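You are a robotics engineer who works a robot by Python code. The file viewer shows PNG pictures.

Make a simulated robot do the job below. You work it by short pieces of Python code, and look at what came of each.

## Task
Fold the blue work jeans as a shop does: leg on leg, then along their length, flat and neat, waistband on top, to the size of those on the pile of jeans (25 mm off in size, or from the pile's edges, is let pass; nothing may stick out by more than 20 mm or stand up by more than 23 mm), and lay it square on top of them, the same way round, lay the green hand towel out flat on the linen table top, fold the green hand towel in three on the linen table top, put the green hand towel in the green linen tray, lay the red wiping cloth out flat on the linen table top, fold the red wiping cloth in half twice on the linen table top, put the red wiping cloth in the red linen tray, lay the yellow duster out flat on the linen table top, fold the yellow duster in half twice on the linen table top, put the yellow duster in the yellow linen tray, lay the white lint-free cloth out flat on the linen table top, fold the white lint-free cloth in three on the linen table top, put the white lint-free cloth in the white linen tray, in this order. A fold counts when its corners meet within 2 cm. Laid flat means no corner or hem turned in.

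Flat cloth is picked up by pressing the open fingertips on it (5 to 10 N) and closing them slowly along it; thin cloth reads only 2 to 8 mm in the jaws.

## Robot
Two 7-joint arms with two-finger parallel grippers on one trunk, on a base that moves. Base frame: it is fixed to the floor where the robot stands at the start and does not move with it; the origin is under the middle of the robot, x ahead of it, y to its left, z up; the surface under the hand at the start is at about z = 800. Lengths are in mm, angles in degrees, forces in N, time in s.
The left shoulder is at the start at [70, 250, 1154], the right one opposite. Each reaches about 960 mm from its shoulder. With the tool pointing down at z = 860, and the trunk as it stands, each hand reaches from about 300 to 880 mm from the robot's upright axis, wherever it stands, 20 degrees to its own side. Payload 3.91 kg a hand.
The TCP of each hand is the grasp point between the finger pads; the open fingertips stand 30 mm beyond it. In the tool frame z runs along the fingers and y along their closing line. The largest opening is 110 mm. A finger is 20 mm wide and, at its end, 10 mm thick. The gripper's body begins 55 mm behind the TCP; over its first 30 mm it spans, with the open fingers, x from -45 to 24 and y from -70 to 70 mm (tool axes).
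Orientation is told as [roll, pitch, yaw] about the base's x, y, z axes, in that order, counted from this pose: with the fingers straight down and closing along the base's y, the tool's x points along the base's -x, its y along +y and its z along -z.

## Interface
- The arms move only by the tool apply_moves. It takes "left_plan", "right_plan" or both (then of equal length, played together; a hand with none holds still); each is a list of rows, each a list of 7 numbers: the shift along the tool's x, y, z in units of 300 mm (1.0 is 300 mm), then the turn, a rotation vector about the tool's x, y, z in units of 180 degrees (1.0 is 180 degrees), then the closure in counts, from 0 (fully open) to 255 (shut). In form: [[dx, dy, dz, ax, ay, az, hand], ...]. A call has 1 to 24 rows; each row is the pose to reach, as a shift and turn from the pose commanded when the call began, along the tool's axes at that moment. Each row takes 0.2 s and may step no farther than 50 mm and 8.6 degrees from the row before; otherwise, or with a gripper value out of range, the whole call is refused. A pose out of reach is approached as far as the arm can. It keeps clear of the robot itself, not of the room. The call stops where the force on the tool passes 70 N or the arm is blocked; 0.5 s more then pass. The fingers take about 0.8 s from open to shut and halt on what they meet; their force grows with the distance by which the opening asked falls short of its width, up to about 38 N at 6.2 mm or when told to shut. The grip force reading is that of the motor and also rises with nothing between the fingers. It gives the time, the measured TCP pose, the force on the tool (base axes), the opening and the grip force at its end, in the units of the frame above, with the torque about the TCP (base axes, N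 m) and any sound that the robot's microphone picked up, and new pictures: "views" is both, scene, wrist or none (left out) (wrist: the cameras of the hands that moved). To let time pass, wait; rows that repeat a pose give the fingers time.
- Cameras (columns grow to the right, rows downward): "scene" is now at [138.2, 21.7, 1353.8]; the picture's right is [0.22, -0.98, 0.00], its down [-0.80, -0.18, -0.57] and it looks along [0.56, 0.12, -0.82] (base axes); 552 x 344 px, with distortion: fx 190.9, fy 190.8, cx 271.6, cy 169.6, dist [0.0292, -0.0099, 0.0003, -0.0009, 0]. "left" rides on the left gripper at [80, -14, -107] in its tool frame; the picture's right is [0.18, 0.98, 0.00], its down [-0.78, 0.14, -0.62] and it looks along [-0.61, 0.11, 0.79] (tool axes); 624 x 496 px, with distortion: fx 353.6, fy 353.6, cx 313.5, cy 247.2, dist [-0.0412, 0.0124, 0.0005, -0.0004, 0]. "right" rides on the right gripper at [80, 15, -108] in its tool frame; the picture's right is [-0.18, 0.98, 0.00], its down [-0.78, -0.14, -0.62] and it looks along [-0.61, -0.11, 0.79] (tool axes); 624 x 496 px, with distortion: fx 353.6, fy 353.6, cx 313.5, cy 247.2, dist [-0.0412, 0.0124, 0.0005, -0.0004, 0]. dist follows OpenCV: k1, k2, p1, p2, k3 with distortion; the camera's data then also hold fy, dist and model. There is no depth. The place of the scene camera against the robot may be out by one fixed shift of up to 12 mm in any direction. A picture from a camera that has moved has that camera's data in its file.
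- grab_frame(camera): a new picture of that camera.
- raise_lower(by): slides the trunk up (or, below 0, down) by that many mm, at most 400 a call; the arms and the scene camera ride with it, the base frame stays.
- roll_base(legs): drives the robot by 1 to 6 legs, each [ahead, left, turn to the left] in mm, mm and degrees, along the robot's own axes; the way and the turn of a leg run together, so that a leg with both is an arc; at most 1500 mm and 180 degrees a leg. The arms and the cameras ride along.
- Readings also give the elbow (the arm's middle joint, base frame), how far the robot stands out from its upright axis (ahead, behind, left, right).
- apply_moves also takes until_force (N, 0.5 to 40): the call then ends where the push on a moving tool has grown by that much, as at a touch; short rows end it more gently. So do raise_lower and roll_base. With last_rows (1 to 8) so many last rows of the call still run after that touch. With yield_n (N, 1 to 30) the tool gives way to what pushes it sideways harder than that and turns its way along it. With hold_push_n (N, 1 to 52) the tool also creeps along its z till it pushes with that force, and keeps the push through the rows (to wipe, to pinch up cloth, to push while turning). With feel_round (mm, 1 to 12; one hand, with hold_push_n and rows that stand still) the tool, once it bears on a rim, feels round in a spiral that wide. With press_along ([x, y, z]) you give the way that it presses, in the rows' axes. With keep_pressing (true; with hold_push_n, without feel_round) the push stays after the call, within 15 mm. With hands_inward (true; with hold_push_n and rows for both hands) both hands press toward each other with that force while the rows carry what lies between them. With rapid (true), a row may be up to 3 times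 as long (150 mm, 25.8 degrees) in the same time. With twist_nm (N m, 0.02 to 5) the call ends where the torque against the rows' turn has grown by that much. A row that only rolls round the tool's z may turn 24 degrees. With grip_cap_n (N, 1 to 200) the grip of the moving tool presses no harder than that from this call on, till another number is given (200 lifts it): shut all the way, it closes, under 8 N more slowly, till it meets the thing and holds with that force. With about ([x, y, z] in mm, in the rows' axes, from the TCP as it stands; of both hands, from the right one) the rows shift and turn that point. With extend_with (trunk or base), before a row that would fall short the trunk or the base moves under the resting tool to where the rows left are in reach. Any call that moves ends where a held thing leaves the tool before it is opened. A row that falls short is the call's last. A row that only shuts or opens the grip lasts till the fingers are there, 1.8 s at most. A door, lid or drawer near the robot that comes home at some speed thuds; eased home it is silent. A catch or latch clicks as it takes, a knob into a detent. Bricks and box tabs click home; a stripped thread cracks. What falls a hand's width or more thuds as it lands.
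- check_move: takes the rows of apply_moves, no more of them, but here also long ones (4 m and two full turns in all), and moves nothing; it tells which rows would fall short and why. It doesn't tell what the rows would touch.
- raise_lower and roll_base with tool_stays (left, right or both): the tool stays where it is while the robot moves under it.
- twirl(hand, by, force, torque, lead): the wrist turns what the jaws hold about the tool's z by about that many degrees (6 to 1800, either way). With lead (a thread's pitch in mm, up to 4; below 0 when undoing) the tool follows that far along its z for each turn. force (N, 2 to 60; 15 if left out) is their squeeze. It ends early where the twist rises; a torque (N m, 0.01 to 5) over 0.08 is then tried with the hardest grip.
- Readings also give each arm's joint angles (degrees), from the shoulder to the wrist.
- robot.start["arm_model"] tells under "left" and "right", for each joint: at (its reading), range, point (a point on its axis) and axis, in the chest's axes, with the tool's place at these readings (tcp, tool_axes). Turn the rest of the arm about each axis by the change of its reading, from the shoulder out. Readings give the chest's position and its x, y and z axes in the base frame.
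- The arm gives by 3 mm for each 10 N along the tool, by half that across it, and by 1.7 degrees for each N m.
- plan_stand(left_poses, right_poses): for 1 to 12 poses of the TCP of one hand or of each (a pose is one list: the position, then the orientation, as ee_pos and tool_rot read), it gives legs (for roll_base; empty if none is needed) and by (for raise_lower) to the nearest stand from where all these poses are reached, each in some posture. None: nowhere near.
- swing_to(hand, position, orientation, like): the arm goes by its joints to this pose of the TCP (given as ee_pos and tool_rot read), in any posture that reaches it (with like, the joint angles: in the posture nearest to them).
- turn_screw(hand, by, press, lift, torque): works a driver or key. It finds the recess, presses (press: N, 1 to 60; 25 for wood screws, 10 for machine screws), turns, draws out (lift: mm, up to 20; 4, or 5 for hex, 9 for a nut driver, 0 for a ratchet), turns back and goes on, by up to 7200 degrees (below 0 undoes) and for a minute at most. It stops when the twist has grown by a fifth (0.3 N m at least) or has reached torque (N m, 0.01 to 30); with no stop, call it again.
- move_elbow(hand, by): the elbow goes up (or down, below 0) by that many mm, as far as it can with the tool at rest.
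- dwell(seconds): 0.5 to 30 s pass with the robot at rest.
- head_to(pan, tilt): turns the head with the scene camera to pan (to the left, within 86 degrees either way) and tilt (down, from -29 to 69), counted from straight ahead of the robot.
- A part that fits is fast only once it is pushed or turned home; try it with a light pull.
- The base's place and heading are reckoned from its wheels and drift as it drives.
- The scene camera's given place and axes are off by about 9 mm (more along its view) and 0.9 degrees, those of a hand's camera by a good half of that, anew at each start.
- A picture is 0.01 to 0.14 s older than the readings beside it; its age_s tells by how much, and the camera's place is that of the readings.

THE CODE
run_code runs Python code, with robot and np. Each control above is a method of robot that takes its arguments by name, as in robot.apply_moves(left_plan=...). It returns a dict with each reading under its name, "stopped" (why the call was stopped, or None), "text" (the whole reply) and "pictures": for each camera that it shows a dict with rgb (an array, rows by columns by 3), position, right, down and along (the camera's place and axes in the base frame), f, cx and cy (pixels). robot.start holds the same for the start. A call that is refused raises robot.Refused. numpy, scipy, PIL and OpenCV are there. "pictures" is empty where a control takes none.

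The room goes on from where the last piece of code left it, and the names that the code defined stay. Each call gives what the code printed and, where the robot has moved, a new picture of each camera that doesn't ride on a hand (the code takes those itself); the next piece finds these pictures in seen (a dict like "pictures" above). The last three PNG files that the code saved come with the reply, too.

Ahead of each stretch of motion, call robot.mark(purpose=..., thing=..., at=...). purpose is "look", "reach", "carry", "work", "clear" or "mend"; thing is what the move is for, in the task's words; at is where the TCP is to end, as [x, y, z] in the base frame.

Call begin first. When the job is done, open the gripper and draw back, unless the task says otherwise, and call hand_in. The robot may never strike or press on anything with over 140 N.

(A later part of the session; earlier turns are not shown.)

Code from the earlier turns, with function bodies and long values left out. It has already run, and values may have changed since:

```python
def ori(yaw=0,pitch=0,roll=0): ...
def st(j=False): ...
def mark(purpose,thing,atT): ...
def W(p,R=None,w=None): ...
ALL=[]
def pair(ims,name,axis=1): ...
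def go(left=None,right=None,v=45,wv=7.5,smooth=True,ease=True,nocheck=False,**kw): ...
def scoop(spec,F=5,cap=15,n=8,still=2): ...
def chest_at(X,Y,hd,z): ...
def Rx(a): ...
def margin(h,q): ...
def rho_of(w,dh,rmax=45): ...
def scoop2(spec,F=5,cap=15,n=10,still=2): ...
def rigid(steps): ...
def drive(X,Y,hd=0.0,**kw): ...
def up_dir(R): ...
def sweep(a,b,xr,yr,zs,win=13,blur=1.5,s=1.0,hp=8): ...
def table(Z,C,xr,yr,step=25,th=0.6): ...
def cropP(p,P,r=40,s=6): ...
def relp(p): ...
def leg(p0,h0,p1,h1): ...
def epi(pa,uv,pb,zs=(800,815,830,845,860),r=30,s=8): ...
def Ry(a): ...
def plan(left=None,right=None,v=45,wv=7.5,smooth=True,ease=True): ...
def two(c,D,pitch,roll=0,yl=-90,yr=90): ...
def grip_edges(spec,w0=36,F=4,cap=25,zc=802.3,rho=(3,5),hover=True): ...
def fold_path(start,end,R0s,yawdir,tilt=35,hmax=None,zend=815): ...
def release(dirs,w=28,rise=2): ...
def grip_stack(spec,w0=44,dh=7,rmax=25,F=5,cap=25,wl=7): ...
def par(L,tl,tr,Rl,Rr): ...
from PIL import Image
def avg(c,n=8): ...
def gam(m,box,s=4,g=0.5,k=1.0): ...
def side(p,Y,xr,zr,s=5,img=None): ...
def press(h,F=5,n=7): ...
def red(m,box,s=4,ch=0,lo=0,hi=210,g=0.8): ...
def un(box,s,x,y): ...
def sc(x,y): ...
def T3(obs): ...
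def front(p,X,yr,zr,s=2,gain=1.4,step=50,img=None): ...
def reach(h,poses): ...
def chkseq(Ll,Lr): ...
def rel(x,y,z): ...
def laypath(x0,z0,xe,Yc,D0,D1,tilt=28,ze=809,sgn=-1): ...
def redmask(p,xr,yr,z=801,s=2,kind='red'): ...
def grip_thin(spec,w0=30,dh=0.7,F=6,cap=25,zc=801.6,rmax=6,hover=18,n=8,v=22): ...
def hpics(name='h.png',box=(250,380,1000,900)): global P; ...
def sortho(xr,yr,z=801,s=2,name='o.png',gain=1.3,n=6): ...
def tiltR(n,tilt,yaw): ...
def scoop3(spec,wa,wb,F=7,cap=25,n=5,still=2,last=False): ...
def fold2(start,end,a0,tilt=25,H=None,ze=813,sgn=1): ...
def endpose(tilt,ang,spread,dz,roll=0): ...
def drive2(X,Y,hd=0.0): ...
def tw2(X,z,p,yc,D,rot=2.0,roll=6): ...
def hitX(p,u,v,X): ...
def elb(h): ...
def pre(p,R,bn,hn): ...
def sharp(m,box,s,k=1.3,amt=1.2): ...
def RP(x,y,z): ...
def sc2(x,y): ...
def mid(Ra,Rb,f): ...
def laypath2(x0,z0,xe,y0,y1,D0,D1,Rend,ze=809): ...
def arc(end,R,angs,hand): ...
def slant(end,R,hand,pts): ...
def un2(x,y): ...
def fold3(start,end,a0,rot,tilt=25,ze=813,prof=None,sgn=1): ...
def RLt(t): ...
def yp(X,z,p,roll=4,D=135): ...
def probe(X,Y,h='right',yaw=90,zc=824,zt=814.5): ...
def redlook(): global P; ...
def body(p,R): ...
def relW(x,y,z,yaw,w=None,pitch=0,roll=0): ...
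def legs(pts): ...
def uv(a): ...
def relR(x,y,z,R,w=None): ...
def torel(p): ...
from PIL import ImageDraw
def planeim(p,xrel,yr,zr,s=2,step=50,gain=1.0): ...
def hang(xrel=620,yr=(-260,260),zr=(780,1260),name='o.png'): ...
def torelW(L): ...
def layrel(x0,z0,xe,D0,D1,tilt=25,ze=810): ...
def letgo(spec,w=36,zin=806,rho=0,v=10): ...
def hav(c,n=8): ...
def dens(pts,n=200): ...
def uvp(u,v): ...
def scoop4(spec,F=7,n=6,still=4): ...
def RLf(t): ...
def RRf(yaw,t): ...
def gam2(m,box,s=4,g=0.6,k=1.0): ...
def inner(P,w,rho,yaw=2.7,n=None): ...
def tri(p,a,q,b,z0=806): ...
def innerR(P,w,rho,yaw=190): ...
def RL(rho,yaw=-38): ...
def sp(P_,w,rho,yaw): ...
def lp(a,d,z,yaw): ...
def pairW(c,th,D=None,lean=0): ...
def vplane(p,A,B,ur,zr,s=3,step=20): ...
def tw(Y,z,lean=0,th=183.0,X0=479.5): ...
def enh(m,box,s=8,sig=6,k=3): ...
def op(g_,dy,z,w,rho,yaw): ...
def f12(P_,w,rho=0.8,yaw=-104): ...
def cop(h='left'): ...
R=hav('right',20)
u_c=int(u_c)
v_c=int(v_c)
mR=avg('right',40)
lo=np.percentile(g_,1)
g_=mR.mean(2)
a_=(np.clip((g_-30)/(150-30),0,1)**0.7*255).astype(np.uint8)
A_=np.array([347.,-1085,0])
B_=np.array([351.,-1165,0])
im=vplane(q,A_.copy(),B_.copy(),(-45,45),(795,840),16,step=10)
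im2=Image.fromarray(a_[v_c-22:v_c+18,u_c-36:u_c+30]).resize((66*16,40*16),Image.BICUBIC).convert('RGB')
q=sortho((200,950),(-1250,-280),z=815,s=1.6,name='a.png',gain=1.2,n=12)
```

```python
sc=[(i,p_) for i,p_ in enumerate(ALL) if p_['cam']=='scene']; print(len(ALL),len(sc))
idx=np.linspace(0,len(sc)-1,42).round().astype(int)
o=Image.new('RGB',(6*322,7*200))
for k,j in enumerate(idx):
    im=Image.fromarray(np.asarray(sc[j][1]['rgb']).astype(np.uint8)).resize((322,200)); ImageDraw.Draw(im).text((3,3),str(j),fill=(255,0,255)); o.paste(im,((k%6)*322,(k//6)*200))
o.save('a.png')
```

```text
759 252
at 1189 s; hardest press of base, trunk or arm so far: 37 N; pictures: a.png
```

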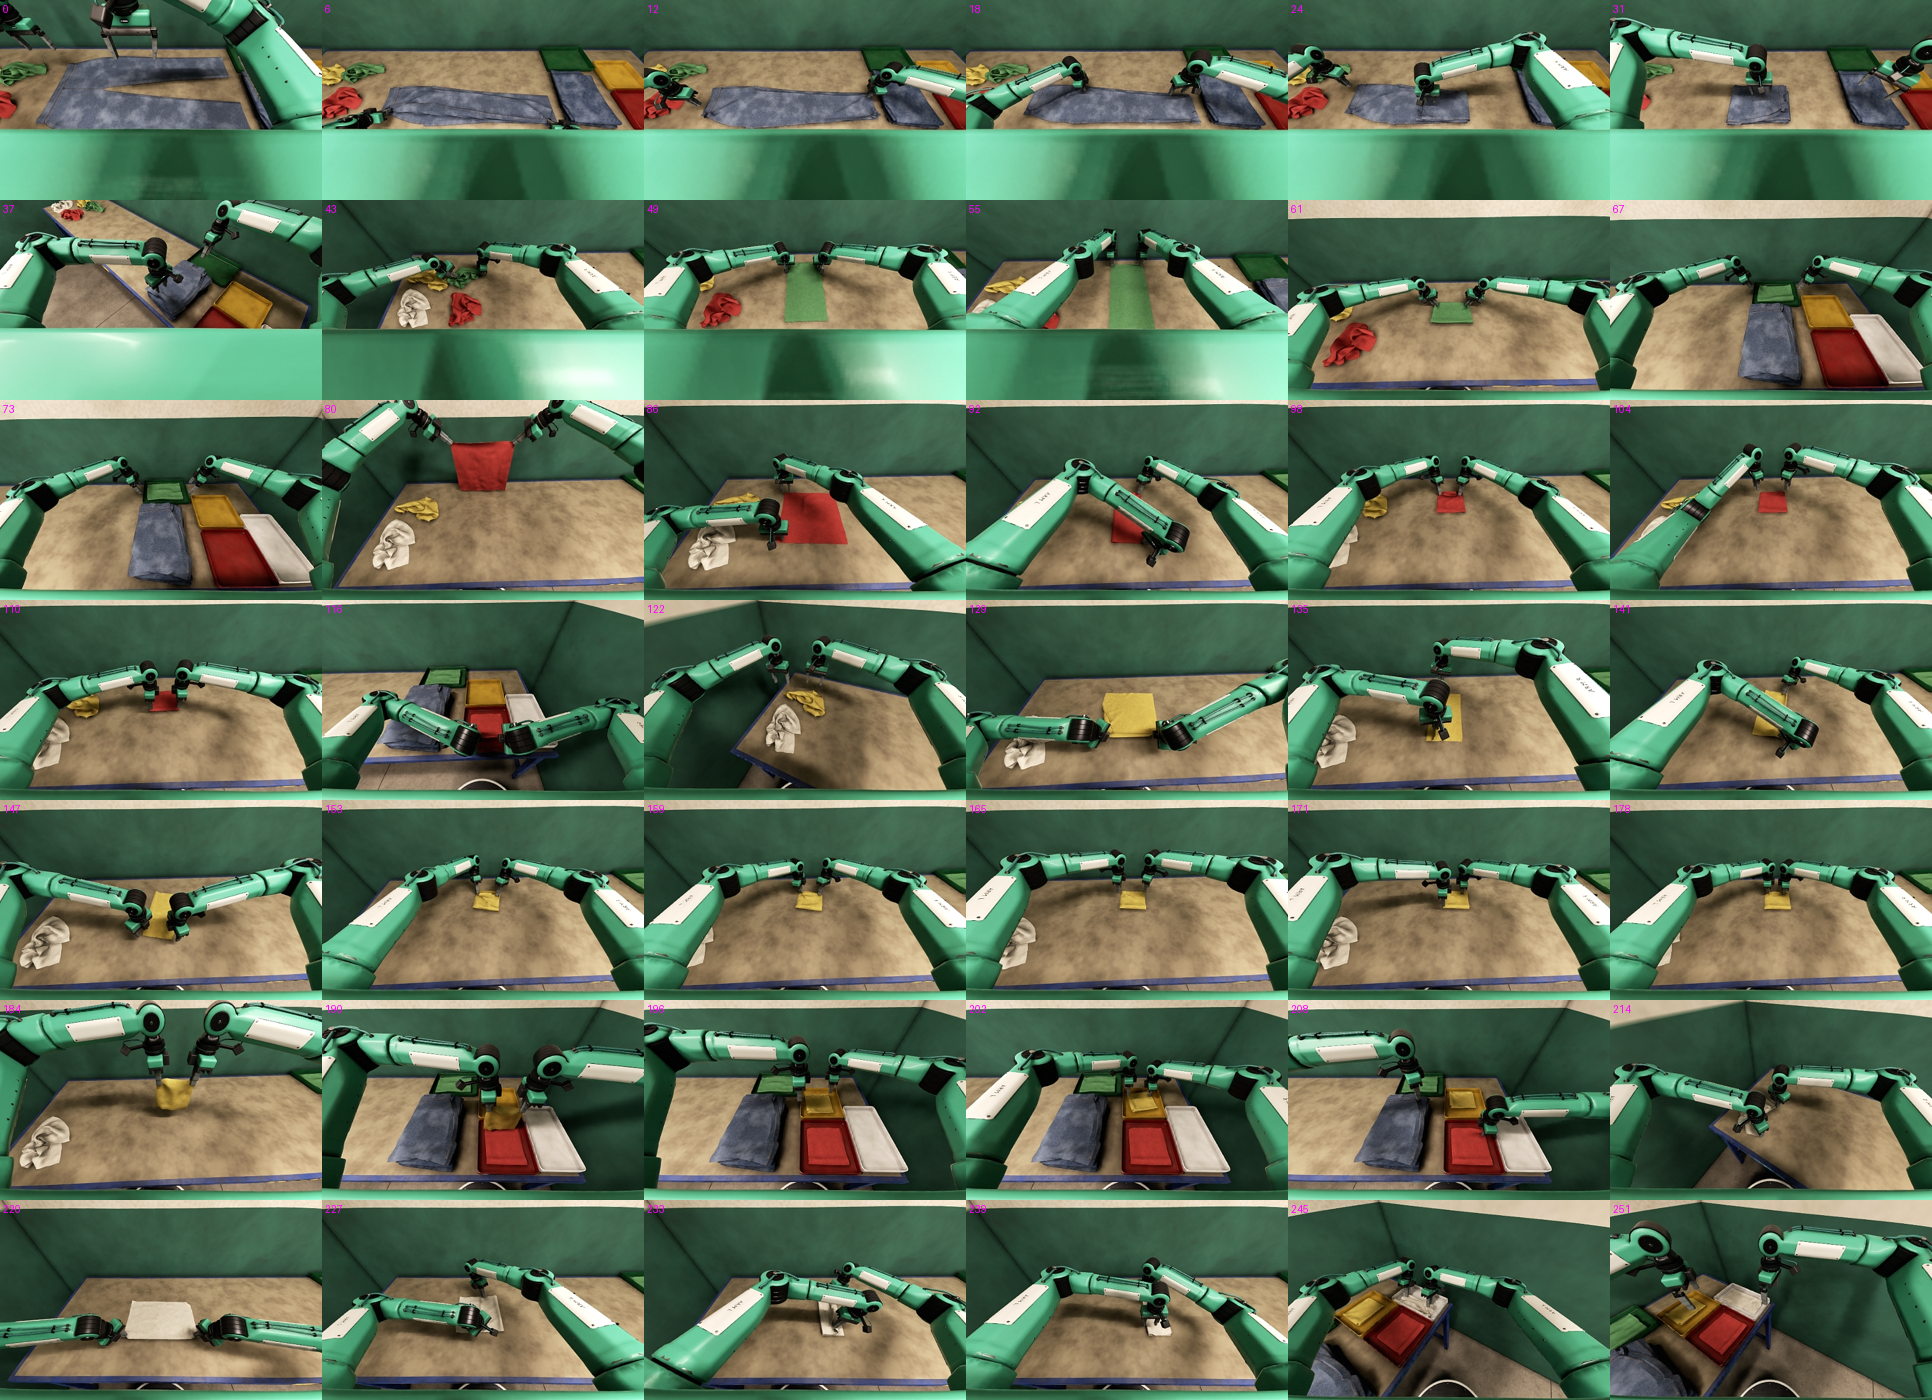

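Request:
hand_in()

```text
Handed in.
```

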